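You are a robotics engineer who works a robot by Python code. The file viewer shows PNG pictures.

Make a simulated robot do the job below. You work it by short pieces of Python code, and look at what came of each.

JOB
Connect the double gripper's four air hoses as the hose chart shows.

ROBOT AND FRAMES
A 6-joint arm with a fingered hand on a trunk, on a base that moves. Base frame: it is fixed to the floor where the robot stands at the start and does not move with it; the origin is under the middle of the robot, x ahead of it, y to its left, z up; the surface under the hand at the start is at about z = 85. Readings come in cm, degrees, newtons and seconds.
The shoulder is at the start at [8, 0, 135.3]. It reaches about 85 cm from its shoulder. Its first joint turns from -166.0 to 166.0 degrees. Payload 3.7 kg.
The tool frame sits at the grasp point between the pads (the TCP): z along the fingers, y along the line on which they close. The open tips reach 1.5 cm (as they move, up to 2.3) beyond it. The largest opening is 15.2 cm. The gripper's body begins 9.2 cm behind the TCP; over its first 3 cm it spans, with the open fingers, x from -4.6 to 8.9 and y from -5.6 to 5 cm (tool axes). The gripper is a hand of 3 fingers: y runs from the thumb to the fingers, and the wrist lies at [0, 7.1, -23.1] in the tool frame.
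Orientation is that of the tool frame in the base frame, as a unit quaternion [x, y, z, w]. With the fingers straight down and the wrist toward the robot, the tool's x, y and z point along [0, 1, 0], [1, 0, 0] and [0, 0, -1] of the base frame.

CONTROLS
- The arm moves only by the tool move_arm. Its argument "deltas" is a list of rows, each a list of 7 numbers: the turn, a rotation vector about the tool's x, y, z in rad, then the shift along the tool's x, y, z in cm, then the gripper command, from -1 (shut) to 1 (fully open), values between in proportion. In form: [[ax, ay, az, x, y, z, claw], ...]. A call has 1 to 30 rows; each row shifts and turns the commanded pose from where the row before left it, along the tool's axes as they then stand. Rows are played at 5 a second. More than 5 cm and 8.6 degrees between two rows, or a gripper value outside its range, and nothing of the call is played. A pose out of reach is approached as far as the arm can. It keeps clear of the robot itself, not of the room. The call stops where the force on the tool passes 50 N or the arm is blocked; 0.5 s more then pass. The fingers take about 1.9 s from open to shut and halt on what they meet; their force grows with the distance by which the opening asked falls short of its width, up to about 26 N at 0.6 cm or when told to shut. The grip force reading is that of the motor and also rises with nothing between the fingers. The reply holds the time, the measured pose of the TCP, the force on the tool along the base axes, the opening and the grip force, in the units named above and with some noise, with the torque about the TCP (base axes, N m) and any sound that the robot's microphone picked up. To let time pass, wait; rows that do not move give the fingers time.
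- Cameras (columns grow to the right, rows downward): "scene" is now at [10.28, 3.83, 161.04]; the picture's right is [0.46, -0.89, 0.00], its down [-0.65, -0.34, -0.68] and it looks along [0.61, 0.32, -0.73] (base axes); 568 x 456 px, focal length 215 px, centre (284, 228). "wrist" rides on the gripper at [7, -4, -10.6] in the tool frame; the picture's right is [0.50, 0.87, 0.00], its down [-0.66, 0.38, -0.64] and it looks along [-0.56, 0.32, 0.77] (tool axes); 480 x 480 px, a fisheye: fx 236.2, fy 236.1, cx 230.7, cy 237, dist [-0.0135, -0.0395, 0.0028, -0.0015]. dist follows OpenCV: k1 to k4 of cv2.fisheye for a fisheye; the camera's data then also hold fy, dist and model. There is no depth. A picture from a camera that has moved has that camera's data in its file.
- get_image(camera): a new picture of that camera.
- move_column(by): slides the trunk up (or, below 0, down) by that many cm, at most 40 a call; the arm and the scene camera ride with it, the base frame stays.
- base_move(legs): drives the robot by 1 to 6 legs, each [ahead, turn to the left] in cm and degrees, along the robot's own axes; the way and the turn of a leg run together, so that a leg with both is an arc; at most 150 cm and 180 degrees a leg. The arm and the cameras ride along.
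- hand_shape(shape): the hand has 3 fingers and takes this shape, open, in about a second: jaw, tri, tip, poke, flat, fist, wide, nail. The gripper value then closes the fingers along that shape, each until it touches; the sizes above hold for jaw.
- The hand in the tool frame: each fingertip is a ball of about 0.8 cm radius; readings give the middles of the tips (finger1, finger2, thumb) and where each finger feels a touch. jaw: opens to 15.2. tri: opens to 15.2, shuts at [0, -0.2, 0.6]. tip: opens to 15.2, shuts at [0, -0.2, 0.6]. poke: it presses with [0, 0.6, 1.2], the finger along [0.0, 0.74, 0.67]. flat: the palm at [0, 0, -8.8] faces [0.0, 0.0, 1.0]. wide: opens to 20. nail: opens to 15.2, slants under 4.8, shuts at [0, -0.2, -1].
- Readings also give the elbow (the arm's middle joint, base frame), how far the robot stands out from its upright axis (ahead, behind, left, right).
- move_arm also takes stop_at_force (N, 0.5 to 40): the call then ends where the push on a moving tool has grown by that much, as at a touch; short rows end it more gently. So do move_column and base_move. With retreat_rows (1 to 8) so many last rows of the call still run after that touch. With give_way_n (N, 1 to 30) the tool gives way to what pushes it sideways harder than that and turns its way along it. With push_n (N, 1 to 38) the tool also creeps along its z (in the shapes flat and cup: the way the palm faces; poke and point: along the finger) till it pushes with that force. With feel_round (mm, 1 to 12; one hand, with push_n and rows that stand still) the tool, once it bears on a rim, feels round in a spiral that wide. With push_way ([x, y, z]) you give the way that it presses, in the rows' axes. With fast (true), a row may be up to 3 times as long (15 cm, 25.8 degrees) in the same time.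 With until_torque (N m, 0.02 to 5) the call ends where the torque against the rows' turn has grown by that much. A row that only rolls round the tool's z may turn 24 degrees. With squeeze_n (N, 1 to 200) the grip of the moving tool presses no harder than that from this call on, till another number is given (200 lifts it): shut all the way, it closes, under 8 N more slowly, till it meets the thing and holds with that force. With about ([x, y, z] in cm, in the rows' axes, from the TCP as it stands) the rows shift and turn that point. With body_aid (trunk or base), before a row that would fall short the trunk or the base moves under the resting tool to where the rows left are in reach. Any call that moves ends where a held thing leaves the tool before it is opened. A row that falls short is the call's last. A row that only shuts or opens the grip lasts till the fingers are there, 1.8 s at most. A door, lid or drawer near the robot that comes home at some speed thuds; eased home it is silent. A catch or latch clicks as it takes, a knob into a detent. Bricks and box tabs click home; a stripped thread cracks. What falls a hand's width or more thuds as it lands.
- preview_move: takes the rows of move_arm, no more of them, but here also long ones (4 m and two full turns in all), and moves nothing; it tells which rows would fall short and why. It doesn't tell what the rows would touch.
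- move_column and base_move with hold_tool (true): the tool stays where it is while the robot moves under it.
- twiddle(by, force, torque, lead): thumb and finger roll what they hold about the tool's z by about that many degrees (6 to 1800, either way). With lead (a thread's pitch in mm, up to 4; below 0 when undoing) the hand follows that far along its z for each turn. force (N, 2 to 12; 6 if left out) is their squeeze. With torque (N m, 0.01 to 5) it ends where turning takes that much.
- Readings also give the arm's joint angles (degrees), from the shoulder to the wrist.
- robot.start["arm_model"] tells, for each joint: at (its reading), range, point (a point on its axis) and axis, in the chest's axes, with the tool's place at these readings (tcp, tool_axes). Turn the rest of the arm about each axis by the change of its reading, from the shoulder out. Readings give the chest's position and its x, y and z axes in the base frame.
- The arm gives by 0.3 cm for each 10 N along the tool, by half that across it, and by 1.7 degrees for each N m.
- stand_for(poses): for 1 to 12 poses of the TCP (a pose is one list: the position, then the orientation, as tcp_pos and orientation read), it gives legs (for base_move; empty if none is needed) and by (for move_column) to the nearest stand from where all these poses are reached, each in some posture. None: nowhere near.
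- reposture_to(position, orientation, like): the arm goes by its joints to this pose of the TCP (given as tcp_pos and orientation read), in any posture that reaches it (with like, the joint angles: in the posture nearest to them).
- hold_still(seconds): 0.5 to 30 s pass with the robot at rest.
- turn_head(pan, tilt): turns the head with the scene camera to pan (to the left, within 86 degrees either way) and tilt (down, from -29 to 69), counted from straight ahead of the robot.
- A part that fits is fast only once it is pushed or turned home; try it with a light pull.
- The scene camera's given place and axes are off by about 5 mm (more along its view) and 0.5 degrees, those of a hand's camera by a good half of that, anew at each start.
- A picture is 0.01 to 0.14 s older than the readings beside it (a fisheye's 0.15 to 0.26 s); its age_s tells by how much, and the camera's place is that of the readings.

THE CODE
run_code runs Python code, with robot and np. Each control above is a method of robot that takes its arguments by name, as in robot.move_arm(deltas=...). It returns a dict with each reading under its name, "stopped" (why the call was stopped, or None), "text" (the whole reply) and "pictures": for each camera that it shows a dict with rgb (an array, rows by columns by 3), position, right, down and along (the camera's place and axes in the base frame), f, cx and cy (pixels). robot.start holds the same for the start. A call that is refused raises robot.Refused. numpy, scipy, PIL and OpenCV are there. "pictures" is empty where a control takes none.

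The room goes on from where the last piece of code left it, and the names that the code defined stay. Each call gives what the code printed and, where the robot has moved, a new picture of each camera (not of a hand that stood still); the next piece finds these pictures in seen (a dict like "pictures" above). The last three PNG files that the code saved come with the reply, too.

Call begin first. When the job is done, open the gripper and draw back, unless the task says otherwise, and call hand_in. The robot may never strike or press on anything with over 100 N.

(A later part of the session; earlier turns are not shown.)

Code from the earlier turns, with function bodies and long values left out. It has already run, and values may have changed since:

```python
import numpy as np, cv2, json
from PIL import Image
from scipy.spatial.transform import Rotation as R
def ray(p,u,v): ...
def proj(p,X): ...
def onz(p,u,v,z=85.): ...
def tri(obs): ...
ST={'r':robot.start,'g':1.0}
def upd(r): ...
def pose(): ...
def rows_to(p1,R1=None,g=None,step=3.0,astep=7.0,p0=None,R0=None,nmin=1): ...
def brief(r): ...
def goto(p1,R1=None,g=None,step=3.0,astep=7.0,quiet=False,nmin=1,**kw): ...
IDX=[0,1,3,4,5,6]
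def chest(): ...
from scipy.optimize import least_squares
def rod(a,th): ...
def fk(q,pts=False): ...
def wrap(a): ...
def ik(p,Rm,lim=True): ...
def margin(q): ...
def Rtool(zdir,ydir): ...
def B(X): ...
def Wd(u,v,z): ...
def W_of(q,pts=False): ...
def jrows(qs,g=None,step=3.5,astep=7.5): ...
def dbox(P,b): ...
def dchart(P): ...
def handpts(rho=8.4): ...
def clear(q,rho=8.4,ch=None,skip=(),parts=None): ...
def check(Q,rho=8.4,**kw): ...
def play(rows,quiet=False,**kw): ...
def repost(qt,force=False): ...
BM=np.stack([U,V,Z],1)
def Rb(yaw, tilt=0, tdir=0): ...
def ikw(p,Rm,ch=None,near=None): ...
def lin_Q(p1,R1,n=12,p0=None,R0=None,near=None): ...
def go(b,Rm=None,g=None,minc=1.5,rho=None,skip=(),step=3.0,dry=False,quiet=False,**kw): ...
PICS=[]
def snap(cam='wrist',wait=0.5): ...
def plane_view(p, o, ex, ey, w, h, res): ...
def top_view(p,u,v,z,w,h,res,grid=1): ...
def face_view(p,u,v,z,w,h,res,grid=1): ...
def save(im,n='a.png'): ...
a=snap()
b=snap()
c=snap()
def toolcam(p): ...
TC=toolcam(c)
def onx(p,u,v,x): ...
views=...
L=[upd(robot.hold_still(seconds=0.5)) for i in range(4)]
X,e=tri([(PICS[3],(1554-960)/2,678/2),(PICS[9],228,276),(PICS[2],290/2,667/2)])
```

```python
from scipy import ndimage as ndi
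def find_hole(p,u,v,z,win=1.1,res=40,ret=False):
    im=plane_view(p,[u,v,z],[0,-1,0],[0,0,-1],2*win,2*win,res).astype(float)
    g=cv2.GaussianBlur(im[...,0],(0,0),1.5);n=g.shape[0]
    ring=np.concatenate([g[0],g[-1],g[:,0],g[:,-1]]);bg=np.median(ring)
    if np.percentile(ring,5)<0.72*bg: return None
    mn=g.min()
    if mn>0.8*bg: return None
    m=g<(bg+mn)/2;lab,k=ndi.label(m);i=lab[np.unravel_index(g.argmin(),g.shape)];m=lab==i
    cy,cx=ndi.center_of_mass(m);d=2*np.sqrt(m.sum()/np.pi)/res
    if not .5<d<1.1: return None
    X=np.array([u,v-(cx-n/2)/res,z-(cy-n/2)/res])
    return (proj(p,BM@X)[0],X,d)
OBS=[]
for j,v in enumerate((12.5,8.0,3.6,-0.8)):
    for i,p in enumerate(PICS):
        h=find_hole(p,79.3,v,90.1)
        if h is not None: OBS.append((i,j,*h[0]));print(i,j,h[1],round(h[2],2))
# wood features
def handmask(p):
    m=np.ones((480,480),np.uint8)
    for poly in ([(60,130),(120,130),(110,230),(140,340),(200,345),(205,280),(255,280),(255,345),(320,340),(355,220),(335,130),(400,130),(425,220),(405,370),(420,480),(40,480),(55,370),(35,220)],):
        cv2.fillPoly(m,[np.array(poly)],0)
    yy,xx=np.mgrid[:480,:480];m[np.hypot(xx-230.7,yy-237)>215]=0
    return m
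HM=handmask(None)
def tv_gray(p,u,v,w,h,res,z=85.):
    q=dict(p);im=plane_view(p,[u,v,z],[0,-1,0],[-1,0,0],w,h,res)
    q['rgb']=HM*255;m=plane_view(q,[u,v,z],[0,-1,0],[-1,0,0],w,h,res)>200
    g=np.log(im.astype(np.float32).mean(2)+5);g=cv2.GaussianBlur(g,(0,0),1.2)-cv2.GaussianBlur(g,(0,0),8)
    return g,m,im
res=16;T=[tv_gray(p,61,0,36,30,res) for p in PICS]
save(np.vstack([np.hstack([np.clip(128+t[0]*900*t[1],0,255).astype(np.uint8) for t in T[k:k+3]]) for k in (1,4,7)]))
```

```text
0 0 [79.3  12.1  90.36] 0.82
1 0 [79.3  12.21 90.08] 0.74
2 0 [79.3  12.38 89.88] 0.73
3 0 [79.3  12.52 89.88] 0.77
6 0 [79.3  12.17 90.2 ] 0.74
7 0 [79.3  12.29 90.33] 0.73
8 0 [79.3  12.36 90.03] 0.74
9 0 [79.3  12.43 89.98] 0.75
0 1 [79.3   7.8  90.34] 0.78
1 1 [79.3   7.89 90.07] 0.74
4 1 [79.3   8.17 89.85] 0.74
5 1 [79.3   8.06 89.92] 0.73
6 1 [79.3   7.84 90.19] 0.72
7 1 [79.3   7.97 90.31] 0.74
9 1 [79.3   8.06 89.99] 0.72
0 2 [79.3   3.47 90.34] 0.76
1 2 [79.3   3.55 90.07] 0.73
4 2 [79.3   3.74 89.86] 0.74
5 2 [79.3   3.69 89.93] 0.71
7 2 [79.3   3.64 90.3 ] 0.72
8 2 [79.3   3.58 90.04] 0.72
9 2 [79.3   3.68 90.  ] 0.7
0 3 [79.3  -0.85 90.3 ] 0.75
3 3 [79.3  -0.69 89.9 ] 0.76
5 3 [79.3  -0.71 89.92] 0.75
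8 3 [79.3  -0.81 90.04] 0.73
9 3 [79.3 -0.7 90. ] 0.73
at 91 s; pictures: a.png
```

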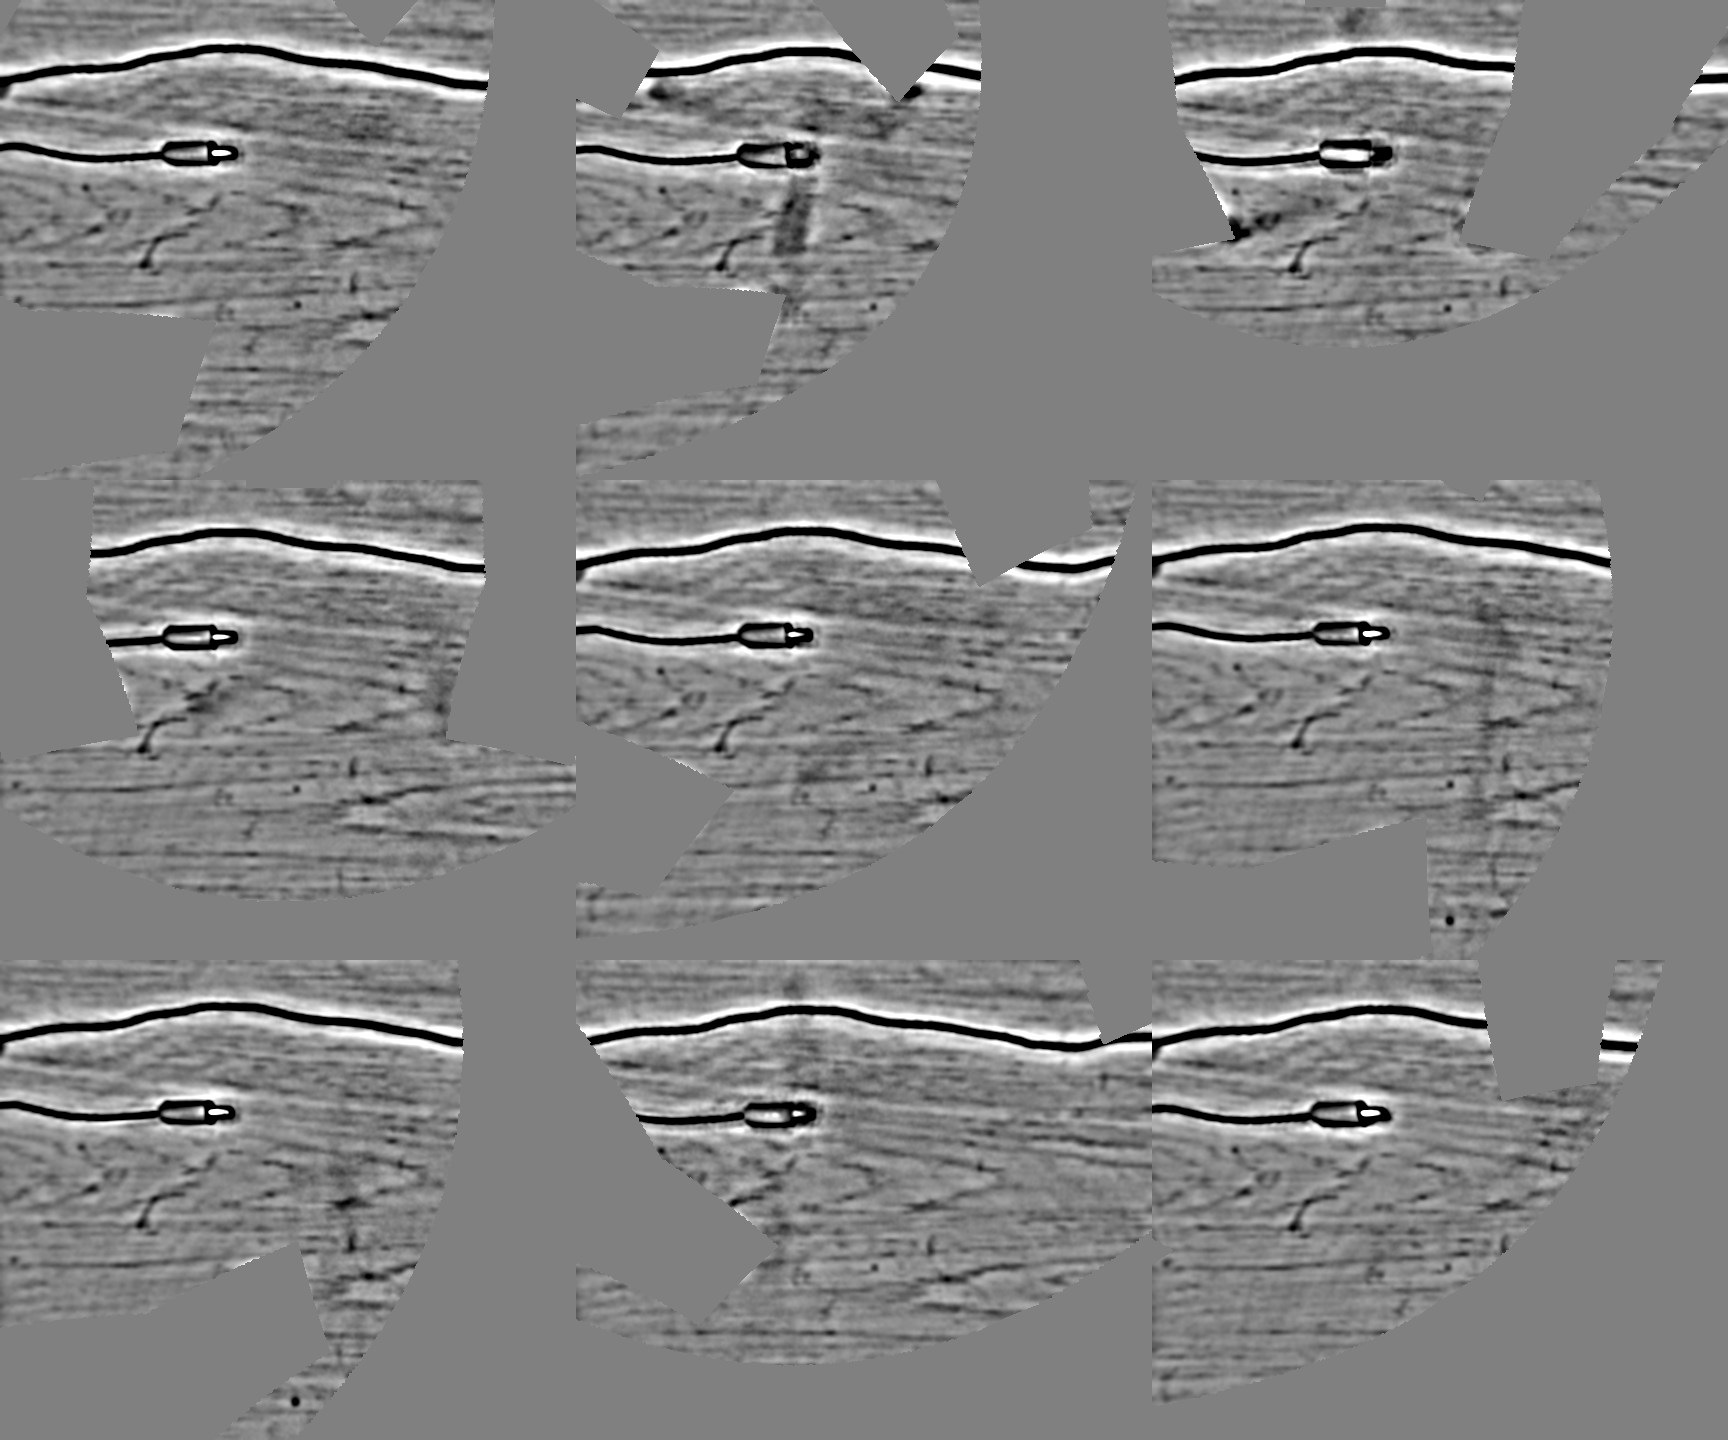

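```python
ref=5;g0,m0,_=T[ref];H,Wn=g0.shape
feat=[(145,262),(86,190),(95,231),(120,215),(160,238),(215,203),(297,306),(353,285),(222,312),(248,350),(370,318),(405,208),(300,208),(20,305),(345,245)]
OW=[];hs=18;sr=9
for j,(x,y) in enumerate(feat):
    tp=g0[y-hs:y+hs+1,x-hs:x+hs+1] if x>hs else None
    if tp is None or not m0[y-hs:y+hs+1,x-hs:x+hs+1].all(): continue
    for i,(g,m,_) in enumerate(T):
        if x-hs-sr<0 or not m[y-hs-2:y+hs+3,x-hs-2:x+hs+3].all(): continue
        cc=cv2.matchTemplate(g[y-hs-sr:y+hs+sr+1,x-hs-sr:x+hs+sr+1],tp,cv2.TM_CCOEFF_NORMED)
        yy,xx=np.unravel_index(cc.argmax(),cc.shape)
        if cc.max()<0.7 or min(yy,xx)==0 or max(yy,xx)==2*sr: continue
        dx=.5*(cc[yy,xx-1]-cc[yy,xx+1])/(cc[yy,xx-1]-2*cc[yy,xx]+cc[yy,xx+1]);dy=.5*(cc[yy-1,xx]-cc[yy+1,xx])/(cc[yy-1,xx]-2*cc[yy,xx]+cc[yy+1,xx])
        px,py=x+xx-sr+dx,y+yy-sr+dy
        X=np.array([61-(py-H/2)/res,0-(px-Wn/2)/res,85.]);OW.append((i,j,*proj(PICS[i],BM@X)[0],X))
js=sorted({o[1] for o in OW if sum(1 for k in OW if k[1]==o[1])>=3});print(len(OW),js)
def corr(p,c):
    C=np.stack([p['right'],p['down'],p['along']],1);q=dict(p)
    q['position']=np.array(p['position'])+C@c[:3];C2=C@R.from_rotvec(c[3:6]).as_matrix()
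    q['right'],q['down'],q['along']=C2.T;return q
x0=np.concatenate([np.zeros(6),[85.],np.array([[79.3,v,90] for v in(12.5,8,3.6,-.8)]).ravel(),np.concatenate([[o[4][:2] for o in OW if o[1]==j][0] for j in js])])
def resid(x):
    P=[corr(p,x[:6]) for p in PICS];out=[]
    for i,j,u,v in OBS: out+=list(proj(P[i],BM@x[7+3*j:10+3*j])[0]-[u,v])
    for i,j,u,v,_ in OW:
        if j in js: k=js.index(j);out+=list(proj(P[i],BM@np.array([*x[19+2*k:21+2*k],x[6]]))[0]-[u,v])
    return np.array(out)
sol=least_squares(resid,x0,loss='soft_l1',f_scale=0.3,x_scale=np.r_[[.1]*3,[.005]*3,[.1]*(len(x0)-6)])
print('rms',np.sqrt((resid(x0)**2).mean()),np.sqrt((sol.fun**2).mean()),np.median(np.abs(sol.fun)))
print(np.round(sol.x[:3],3).tolist(),np.degrees(sol.x[3:6]),'table',sol.x[6]);print(sol.x[7:19].reshape(4,3))
J=sol.jac;cov=np.linalg.inv(J.T@J)*(sol.fun**2).mean();print(np.round(np.sqrt(np.diag(cov))[:10],3).tolist())
CAL=sol.x[:6].copy()
```

```text
95 [0, 1, 2, 3, 4, 5, 6, 7, 8, 9, 11, 12, 14]
rms 1.4275156478194813 0.42280413012364276 0.2648680397896044
[-0.053, 0.44, -0.143] [0.48 0.38 0.  ] table 85.12605823621469
[[79.44 12.63 90.1 ]
 [79.51  8.28 90.06]
 [79.45  3.83 90.13]
 [79.45 -0.58 90.11]]
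[0.035, 0.044, 0.051, 0.002, 0.001, 0.002, 0.052, 0.088, 0.069, 0.073]
at 91 s; pictures: none, as the robot has not moved
```

```python
TCS=[toolcam(p) for p in PICS]
print(np.array([t['position'] for t in TCS]).mean(0),np.array([t['position'] for t in TCS]).std(0))
Cs=R.from_matrix([np.stack([t['right'],t['down'],t['along']],1) for t in TCS]);Cm=Cs.mean();print(np.round(Cm.as_matrix(),4).tolist(),np.degrees((Cm.inv()*Cs).as_rotvec()).std(0))
def fromtcp(p):
    Rt=R.from_quat(p['quat']).as_matrix();q=dict(p);q['position']=p['tcp']+Rt@np.array([7,-4,-10.6]);q['right'],q['down'],q['along']=(Rt@Cm.as_matrix()).T;return q
def fit(PP,free=False):
    n=len(x0)
    def rs(x):
        P=[corr(p,x[:6]+(x[n+6*i:n+6*i+6] if free else 0)) for i,p in enumerate(PP)];out=[]
        for i,j,u,v in OBS: out+=list(proj(P[i],BM@x[7+3*j:10+3*j])[0]-[u,v])
        for i,j,u,v,_ in OW:
            if j in js: k=js.index(j);out+=list(proj(P[i],BM@np.array([*x[19+2*k:21+2*k],x[6]]))[0]-[u,v])
        out=np.array(out)/0.15
        if free: out=np.r_[out,x[n:]/np.tile([.05]*3+[.002]*3,len(PP))]
        return np.r_[out,x[:3]/.3,x[3:6]/.005]
    xx=np.r_[sol.x,np.zeros(6*len(PP))] if free else sol.x
    s=least_squares(rs,xx,loss='soft_l1',f_scale=2,x_scale='jac',max_nfev=30)
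    print('rms px',0.15*np.sqrt((s.fun[:2*(len(OBS)+len(OW))-6]**2).mean()),np.round(s.x[:3],3).tolist(),np.degrees(s.x[3:6]),'table',s.x[6]);print(s.x[7:19].reshape(4,3))
    if free: d=s.x[n:].reshape(-1,6);print('per view',np.round(d[:,:3].std(0),3).tolist(),np.degrees(d[:,3:].std(0)))
    return s
s1=fit([fromtcp(p) for p in PICS]);s2=fit(PICS,True);s3=fit([fromtcp(p) for p in PICS],True)
```

```text
[  6.97  -3.99 -10.66] [0.05 0.06 0.08]
[[0.4996, -0.6622, -0.5585], [0.8663, 0.3826, 0.3212], [0.001, -0.6443, 0.7648]] [0.13 0.04 0.12]
rms px 0.46472078511823683 [-0.067, -0.113, 0.135] [-0.5   0.68 -0.06] table 84.87396255791622
[[79.28 12.73 89.85]
 [79.38  8.37 89.78]
 [79.27  3.92 89.85]
 [79.27 -0.47 89.82]]
rms px 0.11133776555329221 [0.008, 0.186, -0.14] [-0.11  0.34 -0.05] table 85.11123579381231
[[79.39 12.68 90.14]
 [79.39  8.27 90.15]
 [79.38  3.85 90.16]
 [79.4  -0.55 90.14]]
per view [0.034, 0.049, 0.025] [0.05 0.02 0.04]
rms px 0.11114712398581719 [0.064, 0.105, 0.063] [-0.11  0.33 -0.12] table 84.91683084024496
[[79.29 12.7  89.94]
 [79.28  8.29 89.95]
 [79.28  3.9  89.97]
 [79.31 -0.49 89.95]]
per view [0.042, 0.033, 0.032] [0.06 0.06 0.09]
at 91 s; pictures: none, as the robot has not moved
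```

```python
def blend(p):
    f=fromtcp(p);q=dict(p);q['position']=0.5*(np.array(p['position'])+f['position'])
    Ca=R.from_matrix([np.stack([x['right'],x['down'],x['along']],1) for x in (p,f)]).mean(weights=[.75,.25]).as_matrix()
    q['right'],q['down'],q['along']=Ca.T;return q
s4=fit([blend(p) for p in PICS],True)
CAL=s4.x[:6].copy()
def cal(p): return corr(blend(p),CAL)
RAW=PICS;PICS=[cal(p) for p in RAW]
def snap(wait=0.5):
    if wait: upd(robot.hold_still(seconds=wait))
    r=robot.get_image(camera='wrist');p=dict(r['pictures']['wrist'])
    p['tcp']=np.array(ST['r']['tcp_pos']);p['quat']=np.array(ST['r']['orientation']);p['tips']=np.array(ST['r']['fingertips'])
    RAW.append(p);p=cal(p);PICS.append(p);return p
def zoom(p,x0,y0,x1,y1,k=4,gain=1.0,pts=None):
    im=cv2.resize(p['rgb'][y0:y1,x0:x1],None,fx=k,fy=k,interpolation=cv2.INTER_CUBIC)
    if gain!=1: im=np.clip(255*(im/255.)**(1/gain),0,255).astype(np.uint8)
    st=10 if k>=5 else 20
    for x in range((x0//st+1)*st,x1,st):
        X=int((x-x0+.5)*k);cv2.line(im,(X,0),(X,6),(255,255,0),1);cv2.putText(im,str(x),(X-12,18),0,.38,(255,255,255),1)
    for y in range((y0//st+1)*st,y1,st):
        Y=int((y-y0+.5)*k);cv2.line(im,(0,Y),(6,Y),(255,255,0),1);cv2.putText(im,str(y),(8,Y+4),0,.38,(255,255,255),1)
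    if pts is not None:
        for (x,y) in pts: cv2.circle(im,(int((x-x0+.5)*k),int((y-y0+.5)*k)),2,(0,255,255),-1)
    return im
def boxpts(lo,hi,n=25):
    out=[];c=np.array([lo,hi],float)
    for ax in range(3):
        o=[a for a in range(3) if a!=ax]
        for i in(0,1):
            for j in(0,1):
                P=np.zeros((n,3));P[:,ax]=np.linspace(lo[ax],hi[ax],n);P[:,o[0]]=c[i,o[0]];P[:,o[1]]=c[j,o[1]];out.append(P)
    return np.vstack(out)
go([68,-14,102],Rb(150,0),stop_at_force=10);a=snap()
go([80,-20,100],Rb(150,0),stop_at_force=10);b=snap()
save(np.hstack([zoom(a,0,100,260,400,3),zoom(b,100,100,360,400,3)]))
```

```text
rms px 0.11058714769393682 [0.036, 0.149, -0.047] [-0.11  0.34 -0.07] table 85.0194604017231
[[79.35 12.69 90.04]
 [79.34  8.28 90.05]
 [79.33  3.88 90.07]
 [79.35 -0.52 90.04]]
per view [0.035, 0.031, 0.016] [0.04 0.03 0.03]
clear ('grip', (4.6, 'fing', 0)) q [  16.   16.    0.  103.   -9.  -80. -168.]
at [ 68.   -14.06 101.96] F [-0.64  0.81 -0.3 ] open 15.13
clear ('grip', (3.3, 'fing', 8)) q [  19.   39.    0.   59.   -8.  -59. -167.]
at [ 79.73 -19.88  99.6 ] F [ 0.18  0.68 -0.7 ] open 15.13
at 106 s; pictures: scene, wrist, a.png
```

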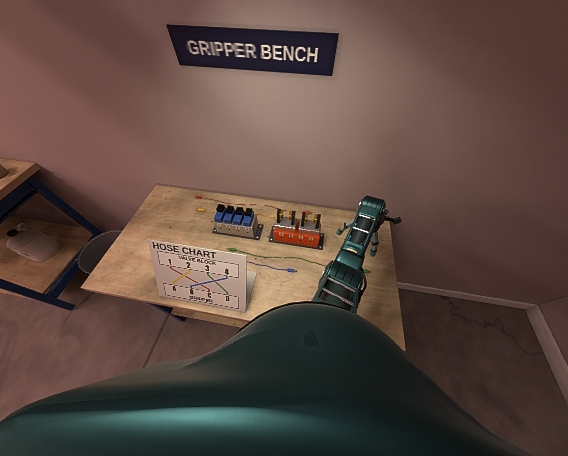

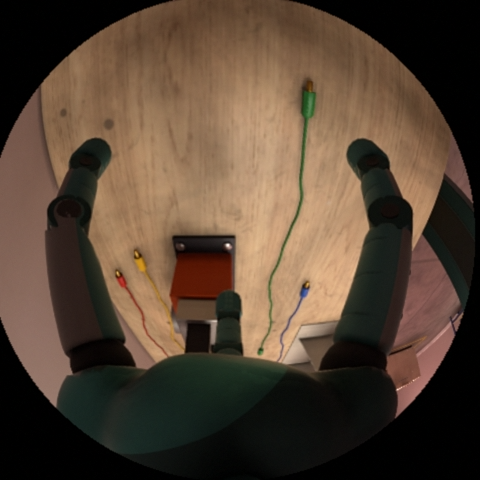

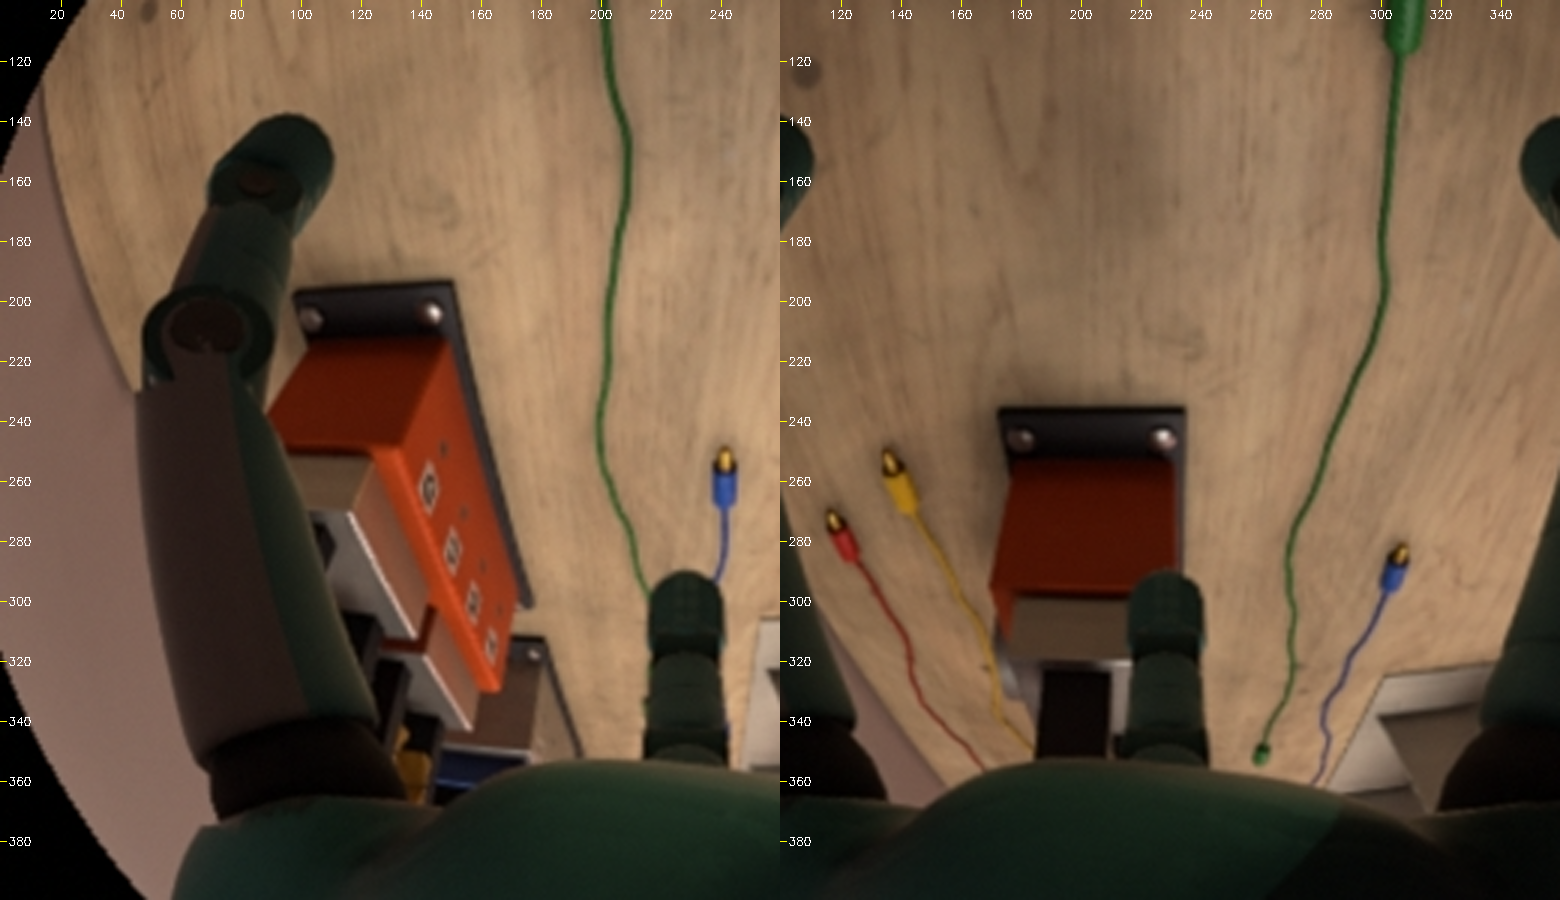

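```python
def onplane(p,u,v,ax,val):
    d=B(ray(p,u,v));o=B(p['position']);return o+d*(val-o[ax])/d[ax]
def triB(obs): X,e=tri(obs);return B(X),e
print('orange top FR',onplane(a,133,249,1,-4.2),'bottom',onplane(a,149,212,1,-4.2))
print('gray FR bottom',onplane(a,124,252,2,94),'top',onplane(a,117,271,1,-3.5))
print('orange back top',onplane(b,170,297,1,-4.2),'gray back top',onplane(b,177,319,1,-3.5),'jaw base',onplane(b,187,324,2,97),onplane(b,210,324,2,97))
print('yellow R',onplane(b,140,264,2,85.7),'red R',onplane(b,122,280,2,85.7),'green R',onplane(b,308,103,2,85.7))
print('bench back',onplane(b,42,100,2,85),onplane(b,50,170,2,85))
go([68,-8,108],Rb(140,0),stop_at_force=10)
go([69,6,113],Rb(130,0),stop_at_force=10);c=snap()
save(zoom(c,0,60,400,400,3))
```

```text
orange top FR [79.34 -4.2  93.97] bottom [79.46 -4.2  86.37]
gray FR bottom [80.7 -3.7 94. ] top [80.68 -3.5  96.89]
orange back top [87.12 -4.2  94.12] gray back top [85.99 -3.5  96.83] jaw base [84.88 -2.68 97.  ] [82.1  -2.87 97.  ]
yellow R [94.32 -1.05 85.7 ] red R [99.29  3.41 85.7 ] green R [ 71.53 -25.15  85.7 ]
bench back [104.94 -30.23  85.  ] [105.87 -18.95  85.  ]
clear ('grip', (1.7, 'fing', 2)) q [   6.   20.    0.  112.  -21.  -97. -155.]
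at [ 67.87  -8.24 108.18] F [ 0.3  0.2 -0.1] open 15.13
clear ('grip', (5.7, 'fing', 4)) q [ -16.   29.    0.  108.  -40. -113. -138.]
at [ 69.29   5.97 112.95] F [ 0.01 -0.22 -0.7 ] open 15.13
at 120 s; pictures: scene, wrist, a.png
```

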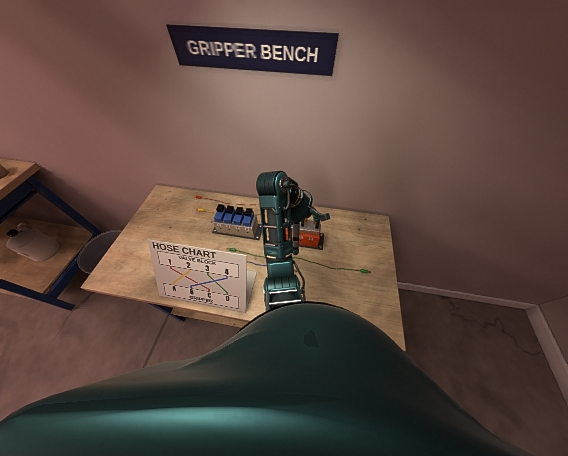

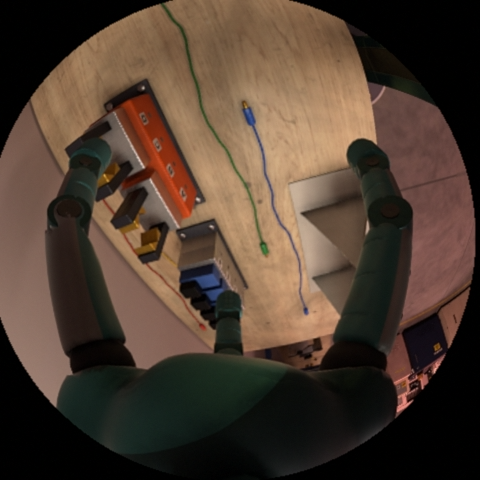

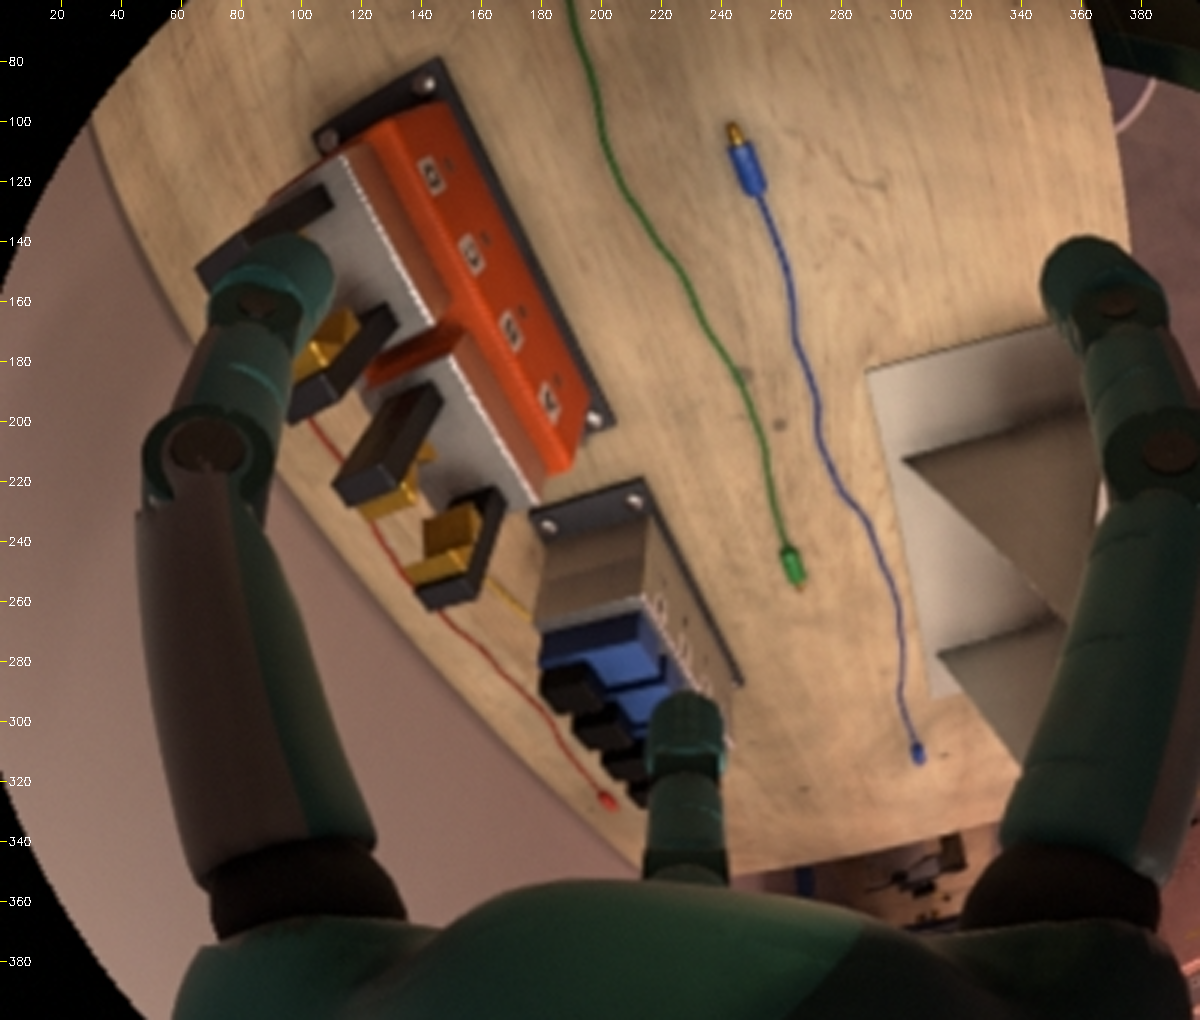

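```python
print('vb top FR',onplane(c,214,258,0,79.35),'blue bottom FR',onplane(c,213,264,2,94),'blue top FR',onplane(c,212,273,1,26.5),'blue top BR',onplane(c,180,280,1,26.5),'black',onplane(c,196,289,1,27))
print('blueL',onplane(c,305.5,311,2,85.7),'greenL',onplane(c,263.5,248,2,85.7),'redL',onplane(c,202,326,2,85.7),'foot',onplane(c,288,183,2,85.2),onplane(c,310,292,2,85.2))
print('jaws top',onplane(c,111,220,0,84.8),onplane(c,118,229,0,82.1),onplane(c,158,259,0,82.1))
BOX={'table':([43.5,-39.5,80],[106,90,85]),
 'valve':([79.35,25.9,85],[87.3,43.5,94]),'vblue':([80,26,94],[86.7,43.3,97.5]),'vblack':([82.5,26.5,97],[86.3,43,100.5]),'vplate':([78.7,23.6,85],[88,46,86]),
 'grip':([79.35,-4.2,85],[87.3,16,94]),'ggray':([80.7,-3.7,94],[86,15.4,97]),'gjaw':([82,-3,97],[84.9,14.7,103.2]),'gplate':([78.7,-6.5,85],[88,18.5,86]),
 'wall':([106.5,-100,0],[120,200,250]),'foot':([46,19.9,85],[63,54.6,85.6])}
P=np.vstack([boxpts(*BOX[k]) for k in('valve','vblue','vblack','grip','ggray','gjaw')])@BM.T
save(np.hstack([zoom(c,60,70,270,340,4,pts=proj(c,P)),zoom(PICS[9],200,170,410,440,4,pts=proj(PICS[9],P))]))
save(np.vstack([face_view(PICS[i],79.35,34.5,91,26,14,30) for i in (3,9)]),'b.png')
```

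```text
vb top FR [79.35 25.69 94.01] blue bottom FR [80.12 27.08 94.  ] blue top FR [79.91 26.5  96.73] blue top BR [86.29 26.5  96.7 ] black [82.98 27.   99.15]
blueL [65.24 65.49 85.7 ] greenL [71.51 34.09 85.7 ] redL [99.47 62.31 85.7 ] foot [63.05 20.32 85.2 ] [62.92 56.1  85.2 ]
jaws top [ 84.8    7.66 103.03] [ 82.1    7.6  106.01] [ 82.1   14.91 103.45]
at 120 s; pictures: a.png, b.png
```

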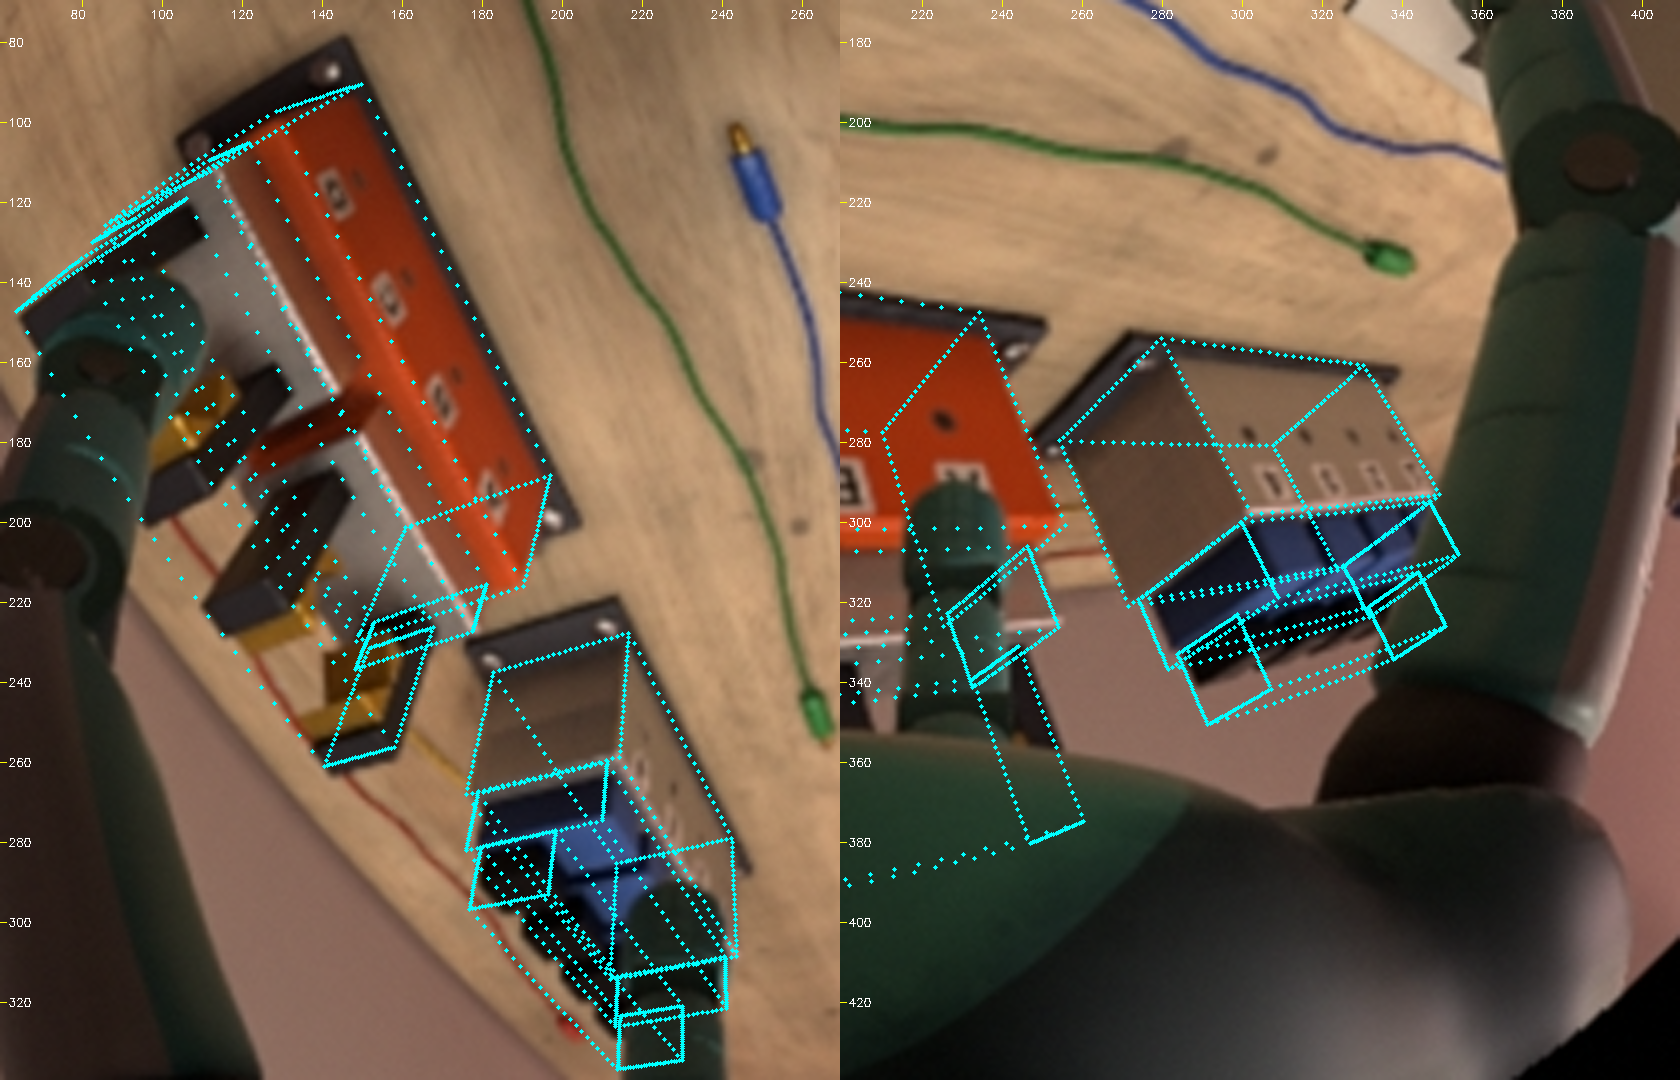

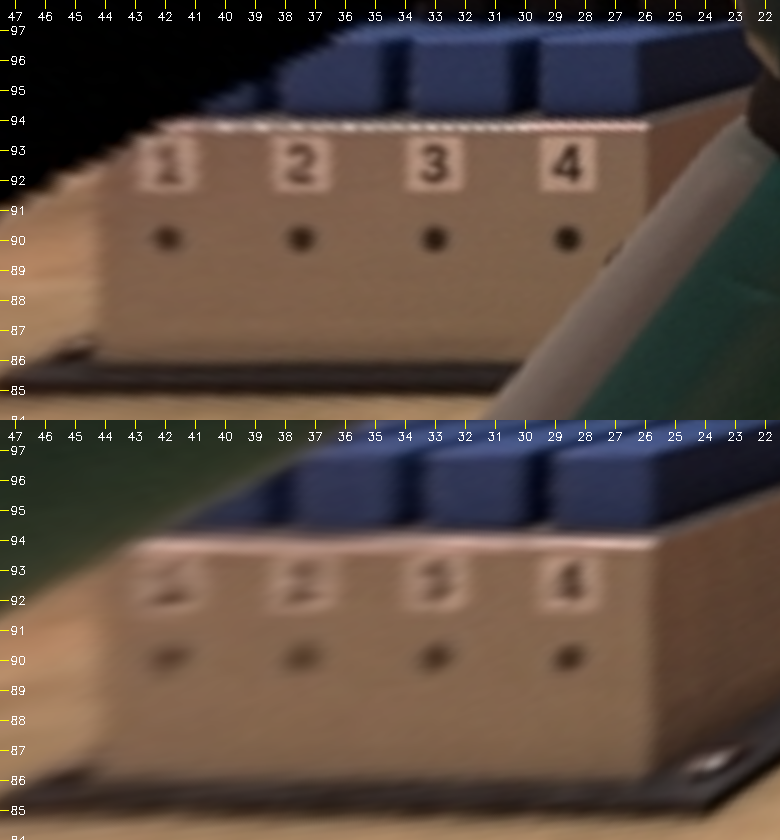

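```python
BOX['valve']=([79.35,25.9,85],[87.3,44.2,94]);BOX['vblue']=([80,26.3,94],[86.7,43.8,97]);BOX['vblack']=([82.7,26.5,97],[86.3,43.5,99.7]);BOX['vplate']=([78.7,23.6,85],[88,46.6,86]);BOX['foot']=([46,19.9,85],[63.1,56,85.4]);BOX['gjaw']=([82,-3,97],[84.9,15,103.5])
def dchart(P):
    a=np.array([47,85.]);b=np.array([59.3,108.5]);t=np.clip(((P[:,[0,2]]-a)@(b-a))/((b-a)@(b-a)),0,1)
    d=np.linalg.norm(P[:,[0,2]]-(a+t[:,None]*(b-a)),axis=1);dv=np.maximum(np.maximum(19.7-P[:,1],P[:,1]-56),0)
    d1=np.hypot(np.maximum(d-0.4,0),dv)
    return np.minimum(d1,dbox(P,([55,26,85],[61.5,50,100])))
def handpts(rho=8.4):
    pts=[];rad=[];nm=[]
    rd=np.interp(rho,[.8,1.74,8.4],[1.79,2.87,8.34]);zd=np.interp(rho,[.8,1.74,8.4],[-.9,-1.2,-1.6])
    rm=np.interp(rho,[.8,1.74,4,8.4],[4.45,5.3,6.6,7.2]);zm=np.interp(rho,[.8,1.74,8.4],[-3.8,-4.0,-4.8])
    for a in (30,150,270):
        e=np.array([np.cos(np.radians(a)),np.sin(np.radians(a)),0])
        K=[e*rho+[0,0,0.55],e*rd+[0,0,zd],e*rm+[0,0,zm],e*4.0+[0,0,-9.5]];RR=[.8,.9,1.1,1.1]
        for i in range(3):
            for t in np.linspace(0,1,4)[(1 if i else 0):]: pts.append(K[i]+(K[i+1]-K[i])*t);rad.append(RR[i]+(RR[i+1]-RR[i])*t);nm.append('tip' if (i==0) else 'fing')
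    pts.append([0,0,-13]);rad.append(5.2);nm.append('palm')
    pts.append([7,-4,-11.5]);rad.append(2.6);nm.append('cam')
    pts.append([0,3,-18]);rad.append(4.8);nm.append('flange')
    pts.append([0,7.1,-23.1]);rad.append(5);nm.append('wrist')
    return np.array(pts,float),np.array(rad),nm
PORT={'A':[79.35,12.69,90.05],'B':[79.35,8.28,90.05],'C':[79.35,3.88,90.05],'D':[79.35,-0.52,90.05],'1':[79.35,41.8,90.05],'2':[79.35,37.4,90.05],'3':[79.35,33.0,90.05],'4':[79.35,28.6,90.05]}
YOFF={'thumb':0,'f1':120,'f2':240}
def Rg(az,rear,tilt=0): return Rb(az+YOFF[rear],tilt,az)
def chest_at(u,v,z,h=0):
    return BM@np.array([u,v,z]),BM@rod([0,0,1],np.radians(h))
def stands(poses,us=np.arange(4,22.1,3),vs=(0,),zs=(147.5,143,139,135,130,125),top=5,hs=(0,)):
    out=[]
    for u in us:
      for v in vs:
        for z in zs:
          for h in hs:
            ch=chest_at(u,v,z,h);qs=[];near=np.array([0,40,0,60,0,-90,0.]);sc=99;cl=99
            for b,Rm in poses:
                q=ikw(BM@np.array(b,float),Rm,ch,near)
                if q is None: sc=-1;break
                qs.append(q);near=q
                sc=min(sc,margin(q),(q[3]-20)/1.5)
                cl=min(cl,clear(q,2,ch,parts=('fore','upper','wrist','flange'))[0][0])
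            if sc>0: out.append((round(min(sc,2.5*cl),1),cl,(u,v,z,h),[np.round(q[IDX]).astype(int).tolist() for q in qs]))
    out.sort(key=lambda x:-x[0])
    for o in out[:top]: print(o)
    return out
for rear in('f1','thumb'):
    print(rear,'blueR->B');_=stands([([66,7.5,86.3],Rg(-90,rear)),([70,8,91],Rg(-45,rear)),([76.3,8.3,90.5],Rg(0,rear,5))],vs=(-10,0,10,20),top=4)
    print(rear,'port 3');_=stands([([73,33,90.5],Rg(0,rear,5)),([76.3,33,90.5],Rg(0,rear,5))],vs=(0,10,20,30,40,50,60),top=4)
```

```text
f1 blueR->B
(np.float64(7.0), 3.7, (np.float64(19.0), 10, 147.5, 0), [[-1, 32, 40, -19, -108, -29], [-6, 28, 59, -38, -101, -71], [-6, 26, 60, -40, -68, -103]])
(np.float64(6.5), 5.2, (np.float64(19.0), 0, 147.5, 0), [[-14, 38, 30, -11, -106, -16], [-18, 33, 49, -34, -104, -59], [-18, 31, 51, -43, -73, -91]])
(6.0, 2.4, (np.float64(19.0), 20, 147.5, 0), [[11, 36, 34, -26, -101, -39], [7, 28, 58, -40, -93, -81], [7, 26, 60, -36, -60, -115]])
(4.0, 1.6, (np.float64(22.0), 20, 147.5, 0), [[12, 26, 51, -27, -107, -43], [7, 22, 69, -40, -96, -85], [8, 20, 70, -34, -63, -118]])
f1 port 3
(2.8, 1.1, (np.float64(19.0), 60, 147.5, 0), [[27, 30, 54, -26, -47, -134], [26, 38, 37, -31, -41, -127]])
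(np.float64(2.5), 1.4, (np.float64(13.0), 40, 147.5, 0), [[1, 32, 50, -39, -60, -106], [1, 45, 24, -45, -51, -95]])
(2.2, 0.9, (np.float64(16.0), 50, 147.5, 0), [[14, 28, 57, -33, -55, -120], [13, 37, 41, -37, -49, -114]])
(2.2, 0.9, (np.float64(19.0), 20, 147.5, 0), [[-25, 28, 57, -43, -80, -87], [-24, 36, 42, -44, -74, -84]])
thumb blueR->B
thumb port 3
at 120 s; pictures: none, as the robot has not moved
```

```python
def gval(rho): return (rho-0.8)*2/15.2*2-1
r=upd(robot.hand_shape(shape='jaw'))
go([68,2,100],Rb(120,0),g=gval(4.5),rho=8.4,stop_at_force=10)
go([66,5,92],Rb(70,0),stop_at_force=10)
go([66.1,7.5,89],Rg(-90,'f1'),stop_at_force=10)
a=snap()
save(np.hstack([top_view(x,66,7,85.7,10,8,60) for x in (PICS[2],PICS[3],a)]),'a.png')
print(ST['r']['fingertips'],ST['r']['opening'])
```

```text
clear ('gjaw', (8.0, 'tip', 6)) q [ -12.   18.    0.   96.  -38.  -97. -119.]
at [67.83  2.27 99.86] F [0.22 0.01 0.2 ] open 7.27
clear ('table', (5.7, 'tip', 11)) q [ -15.   25.    0.   67.  -35. -114.  -63.]
at [66.    4.85 92.22] F [ 0.05 -0.13  0.2 ] open 7.27
NO IK
Traceback (most recent call last):
  File "code24", line 6, in <module>
    go([66.1,7.5,89],Rg(-90,'f1'),stop_at_force=10)
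    ~~^^^^^^^^^^^^^^^^^^^^^^^^^^^^^^^^^^^^^^^^^^^^^
  File "code11", line 29, in go
    if Q is None: print('NO IK');raise RuntimeError('no ik')
                                 ^^^^^^^^^^^^^^^^^^^^^^^^^^^
RuntimeError: no ik
at 131 s; pictures: scene, wrist
```

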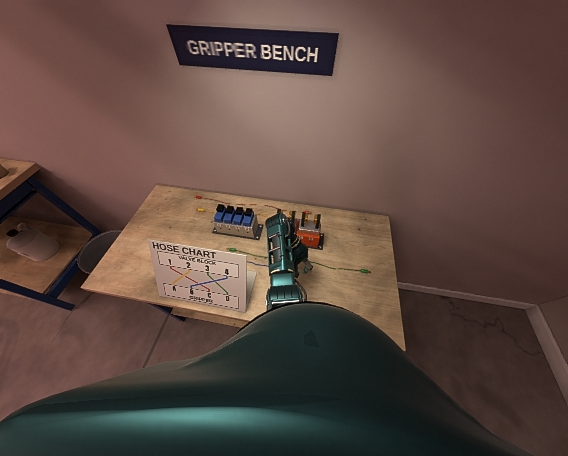

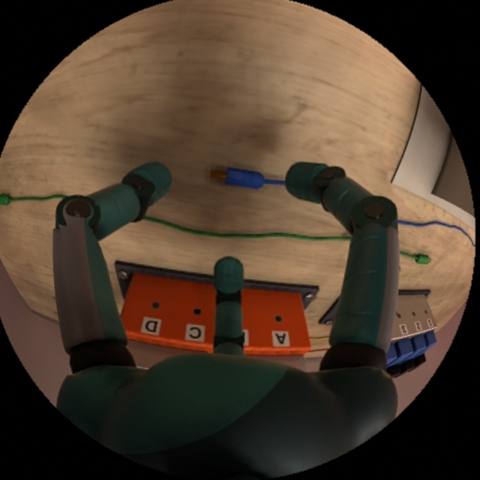

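```python
def qraw(b,Rm,ch=None):
    cp,cR=ch if ch is not None else chest()
    s=[q for q in ik(cR.T@(BM@np.array(b,float)-cp),cR.T@Rm,False) if q[3]>13.5 and abs(q[0])<120 and q[5]<0]
    return s[0] if s else None
print(B(chest()[0]))
for z in (86.3,87.5,89,91,94):
    print(z,[(y,None if qraw([66.1,7.5,z],Rb(y)) is None else np.round(qraw([66.1,7.5,z],Rb(y))[[3,5]]).tolist()) for y in (70,60,50,40,30,20)])
```

```text
[ 18.23  -0.08 147.16]
86.3 [(70, [45.0, -101.0]), (60, [40.0, -103.0]), (50, [34.0, -104.0]), (40, [28.0, -104.0]), (30, [22.0, -102.0]), (20, None)]
87.5 [(70, [50.0, -104.0]), (60, [45.0, -107.0]), (50, [41.0, -108.0]), (40, [37.0, -109.0]), (30, [33.0, -110.0]), (20, [31.0, -110.0])]
89 [(70, [55.0, -108.0]), (60, [51.0, -111.0]), (50, [48.0, -113.0]), (40, [44.0, -114.0]), (30, [42.0, -115.0]), (20, [40.0, -116.0])]
91 [(70, [61.0, -112.0]), (60, [58.0, -116.0]), (50, [55.0, -118.0]), (40, [52.0, -120.0]), (30, [50.0, -121.0]), (20, [48.0, -122.0])]
94 [(70, [69.0, -118.0]), (60, [66.0, -122.0]), (50, [63.0, -125.0]), (40, [61.0, -127.0]), (30, [59.0, -129.0]), (20, [58.0, -130.0])]
at 131 s; pictures: none, as the robot has not moved
```

```python
def basepose():
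    x,y,h=ST['r']['robot x, y, heading'];cp,cR=chest();b=B(cp);hx=B(cR[:,0]);return b[0],b[1],np.degrees(np.arctan2(hx[1],hx[0]))
def drive_to(u,v,h=0,hold=False):
    u0,v0,h0=basepose();d=np.hypot(u-u0,v-v0);a=np.degrees(np.arctan2(v-v0,u-u0))
    if abs(a)>100: a=wrap(a+180);d=-d
    if not hold:
        q=np.array(ST['r']['joint angles'],float);z=chest()[0][2];best=99
        for ch in [chest_at(u0,v0,z,t) for t in np.linspace(h0,a,10)]+[chest_at(u0+(u-u0)*t,v0+(v-v0)*t,z,a) for t in np.linspace(0,1,8)]+[chest_at(u,v,z,t) for t in np.linspace(a,h,10)]:
            best=min(best,clear(q,ST['r']['opening']/2+.8,ch)[0][0])
        print('drive clearance',best)
        if best<2.5: raise RuntimeError('too close')
    r=upd(robot.base_move(legs=[[0,float(wrap(a-h0))],[float(d),0],[0,float(wrap(h-a))]],hold_tool=hold))
    print(r['stopped'],np.round(basepose(),1),B(np.array(r['tcp_pos'])),r['joint angles'])
    if r['stopped']: print(r['text'])
    return r
def jmove(qs,g=None,minc=2.5,**kw):
    if g is not None: ST['g']=g
    rows,Q=jrows(qs);c=check(Q,max(ST['r']['opening']/2+0.8,0.8+7.6*(ST['g']+1)/2));m=min(c.items(),key=lambda x:x[1][0]);print('clear',m,len(rows))
    if m[1][0]<minc: print(c);raise RuntimeError('too close')
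    r=play(rows,quiet=True,**kw);print('at',B(np.array(r['tcp_pos'])),r['joint angles']);return r
go([66,0,100],Rb(120,0),stop_at_force=10)
go([70,-2,117],Rb(120,25,0))
drive_to(19,12)
r=upd(robot.move_column(by=0.5));print(B(chest()[0]))
for z in (86.3,87.5,89,91,94):
    print(z,[(y,None if qraw([66.1,7.5,z],Rb(y)) is None else np.round(qraw([66.1,7.5,z],Rb(y))[[3,5]]).tolist()) for y in (70,60,50,40,30,20)])
```

```text
clear ('grip', (6.5, 'fing', 0)) q [ -10.   14.    0.  102.  -37.  -97. -121.]
at [65.94  0.   99.96] F [0.08 0.18 0.  ] open 7.27
clear ('gjaw', (11.7, 'fing', 0)) q [  -8.   19.    0.  129.  -40. -101. -130.]
at [ 70.06  -1.88 117.01] F [ 1.44 -0.71  0.5 ] open 7.27
drive clearance 5.1
None [18.7 11.8 -0.7] [ 70.48   9.32 116.94] [-7.8, 19.0, 0.0, 128.8, -40.7, -101.1, -129.3]
[ 18.75  11.96 147.53]
86.3 [(70, [56.0, -96.0]), (60, [52.0, -100.0]), (50, [47.0, -103.0]), (40, [42.0, -105.0]), (30, [38.0, -106.0]), (20, [33.0, -107.0])]
87.5 [(70, [60.0, -99.0]), (60, [56.0, -103.0]), (50, [52.0, -106.0]), (40, [48.0, -108.0]), (30, [44.0, -110.0]), (20, [41.0, -111.0])]
89 [(70, [65.0, -102.0]), (60, [61.0, -106.0]), (50, [57.0, -110.0]), (40, [53.0, -112.0]), (30, [50.0, -115.0]), (20, [47.0, -116.0])]
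91 [(70, [70.0, -106.0]), (60, [67.0, -110.0]), (50, [63.0, -114.0]), (40, [60.0, -117.0]), (30, [57.0, -120.0]), (20, [55.0, -122.0])]
94 [(70, [77.0, -111.0]), (60, [74.0, -116.0]), (50, [71.0, -120.0]), (40, [68.0, -123.0]), (30, [65.0, -126.0]), (20, [63.0, -129.0])]
at 146 s; pictures: scene, wrist
```

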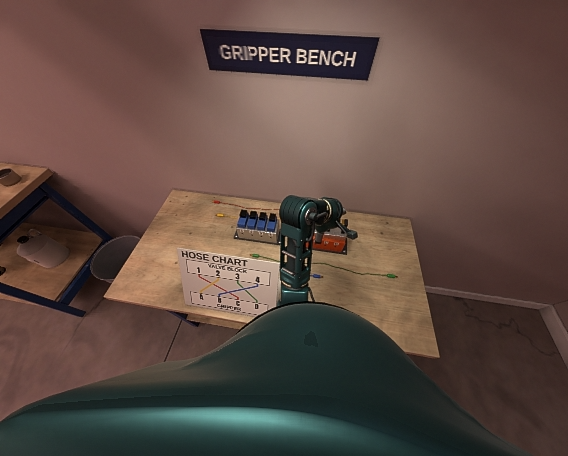

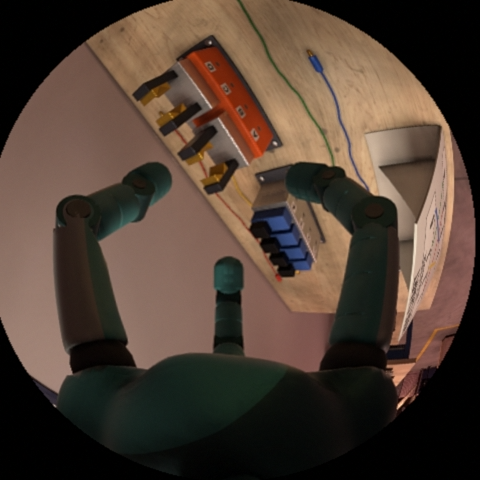

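```python
go([66,2,104],Rb(120,8,0))
go([66,4,96],Rb(90,0),stop_at_force=10)
go([66.1,7.5,90.5],Rb(62,0),stop_at_force=10)
a0=snap()
go([66.1,7.5,88.2],Rg(-90,'f1'),stop_at_force=10)
a=snap()
save(np.hstack([top_view(x,66,7,85.7,9,8,60) for x in (PICS[3],a0,a)]),'a.png')
print(ST['r']['fingertips'],ST['r']['opening'])
for k in 'ABCD':
    print(k,[None if h is None else h[1] for h in (find_hole(x,*PORT[k]) for x in (a0,a))])
```

```text
clear ('gjaw', (12.3, 'tip', 7)) q [   6.   10.    0.  115.  -30.  -90. -134.]
at [ 66.08   2.05 103.83] F [-0.32 -1.28 -1.1 ] open 7.27
clear ('chart', (7.2, 'fore', 11)) q [   0.   17.    0.   88.  -41. -100. -100.]
at [65.93  3.91 95.91] F [ 0.17 -0.62 -0.7 ] open 7.27
clear ('chart', (3.5, 'fore', 11)) q [  -3.   23.    0.   66.  -36. -108.  -65.]
at [66.19  7.71 90.73] F [-0.07 -0.95 -0.4 ] open 7.27
clear ('table', (1.9, 'tip', 11)) q [   0.   31.    0.   47.  -21. -112.  -33.]
at [66.05  7.54 88.14] F [ 0.33 -0.25 -0.6 ] open 7.27
[[3.85, 2.23, 0.57], [-3.87, 2.16, 0.58], [0.05, -4.5, 0.67]] 7.27
A [array([79.35, 12.8 , 90.09]), None]
B [None, array([79.35,  8.37, 90.1 ])]
C [array([79.35,  3.99, 90.09]), None]
D [array([79.35, -0.4 , 90.08]), None]
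at 157 s; pictures: scene, wrist, a.png
```

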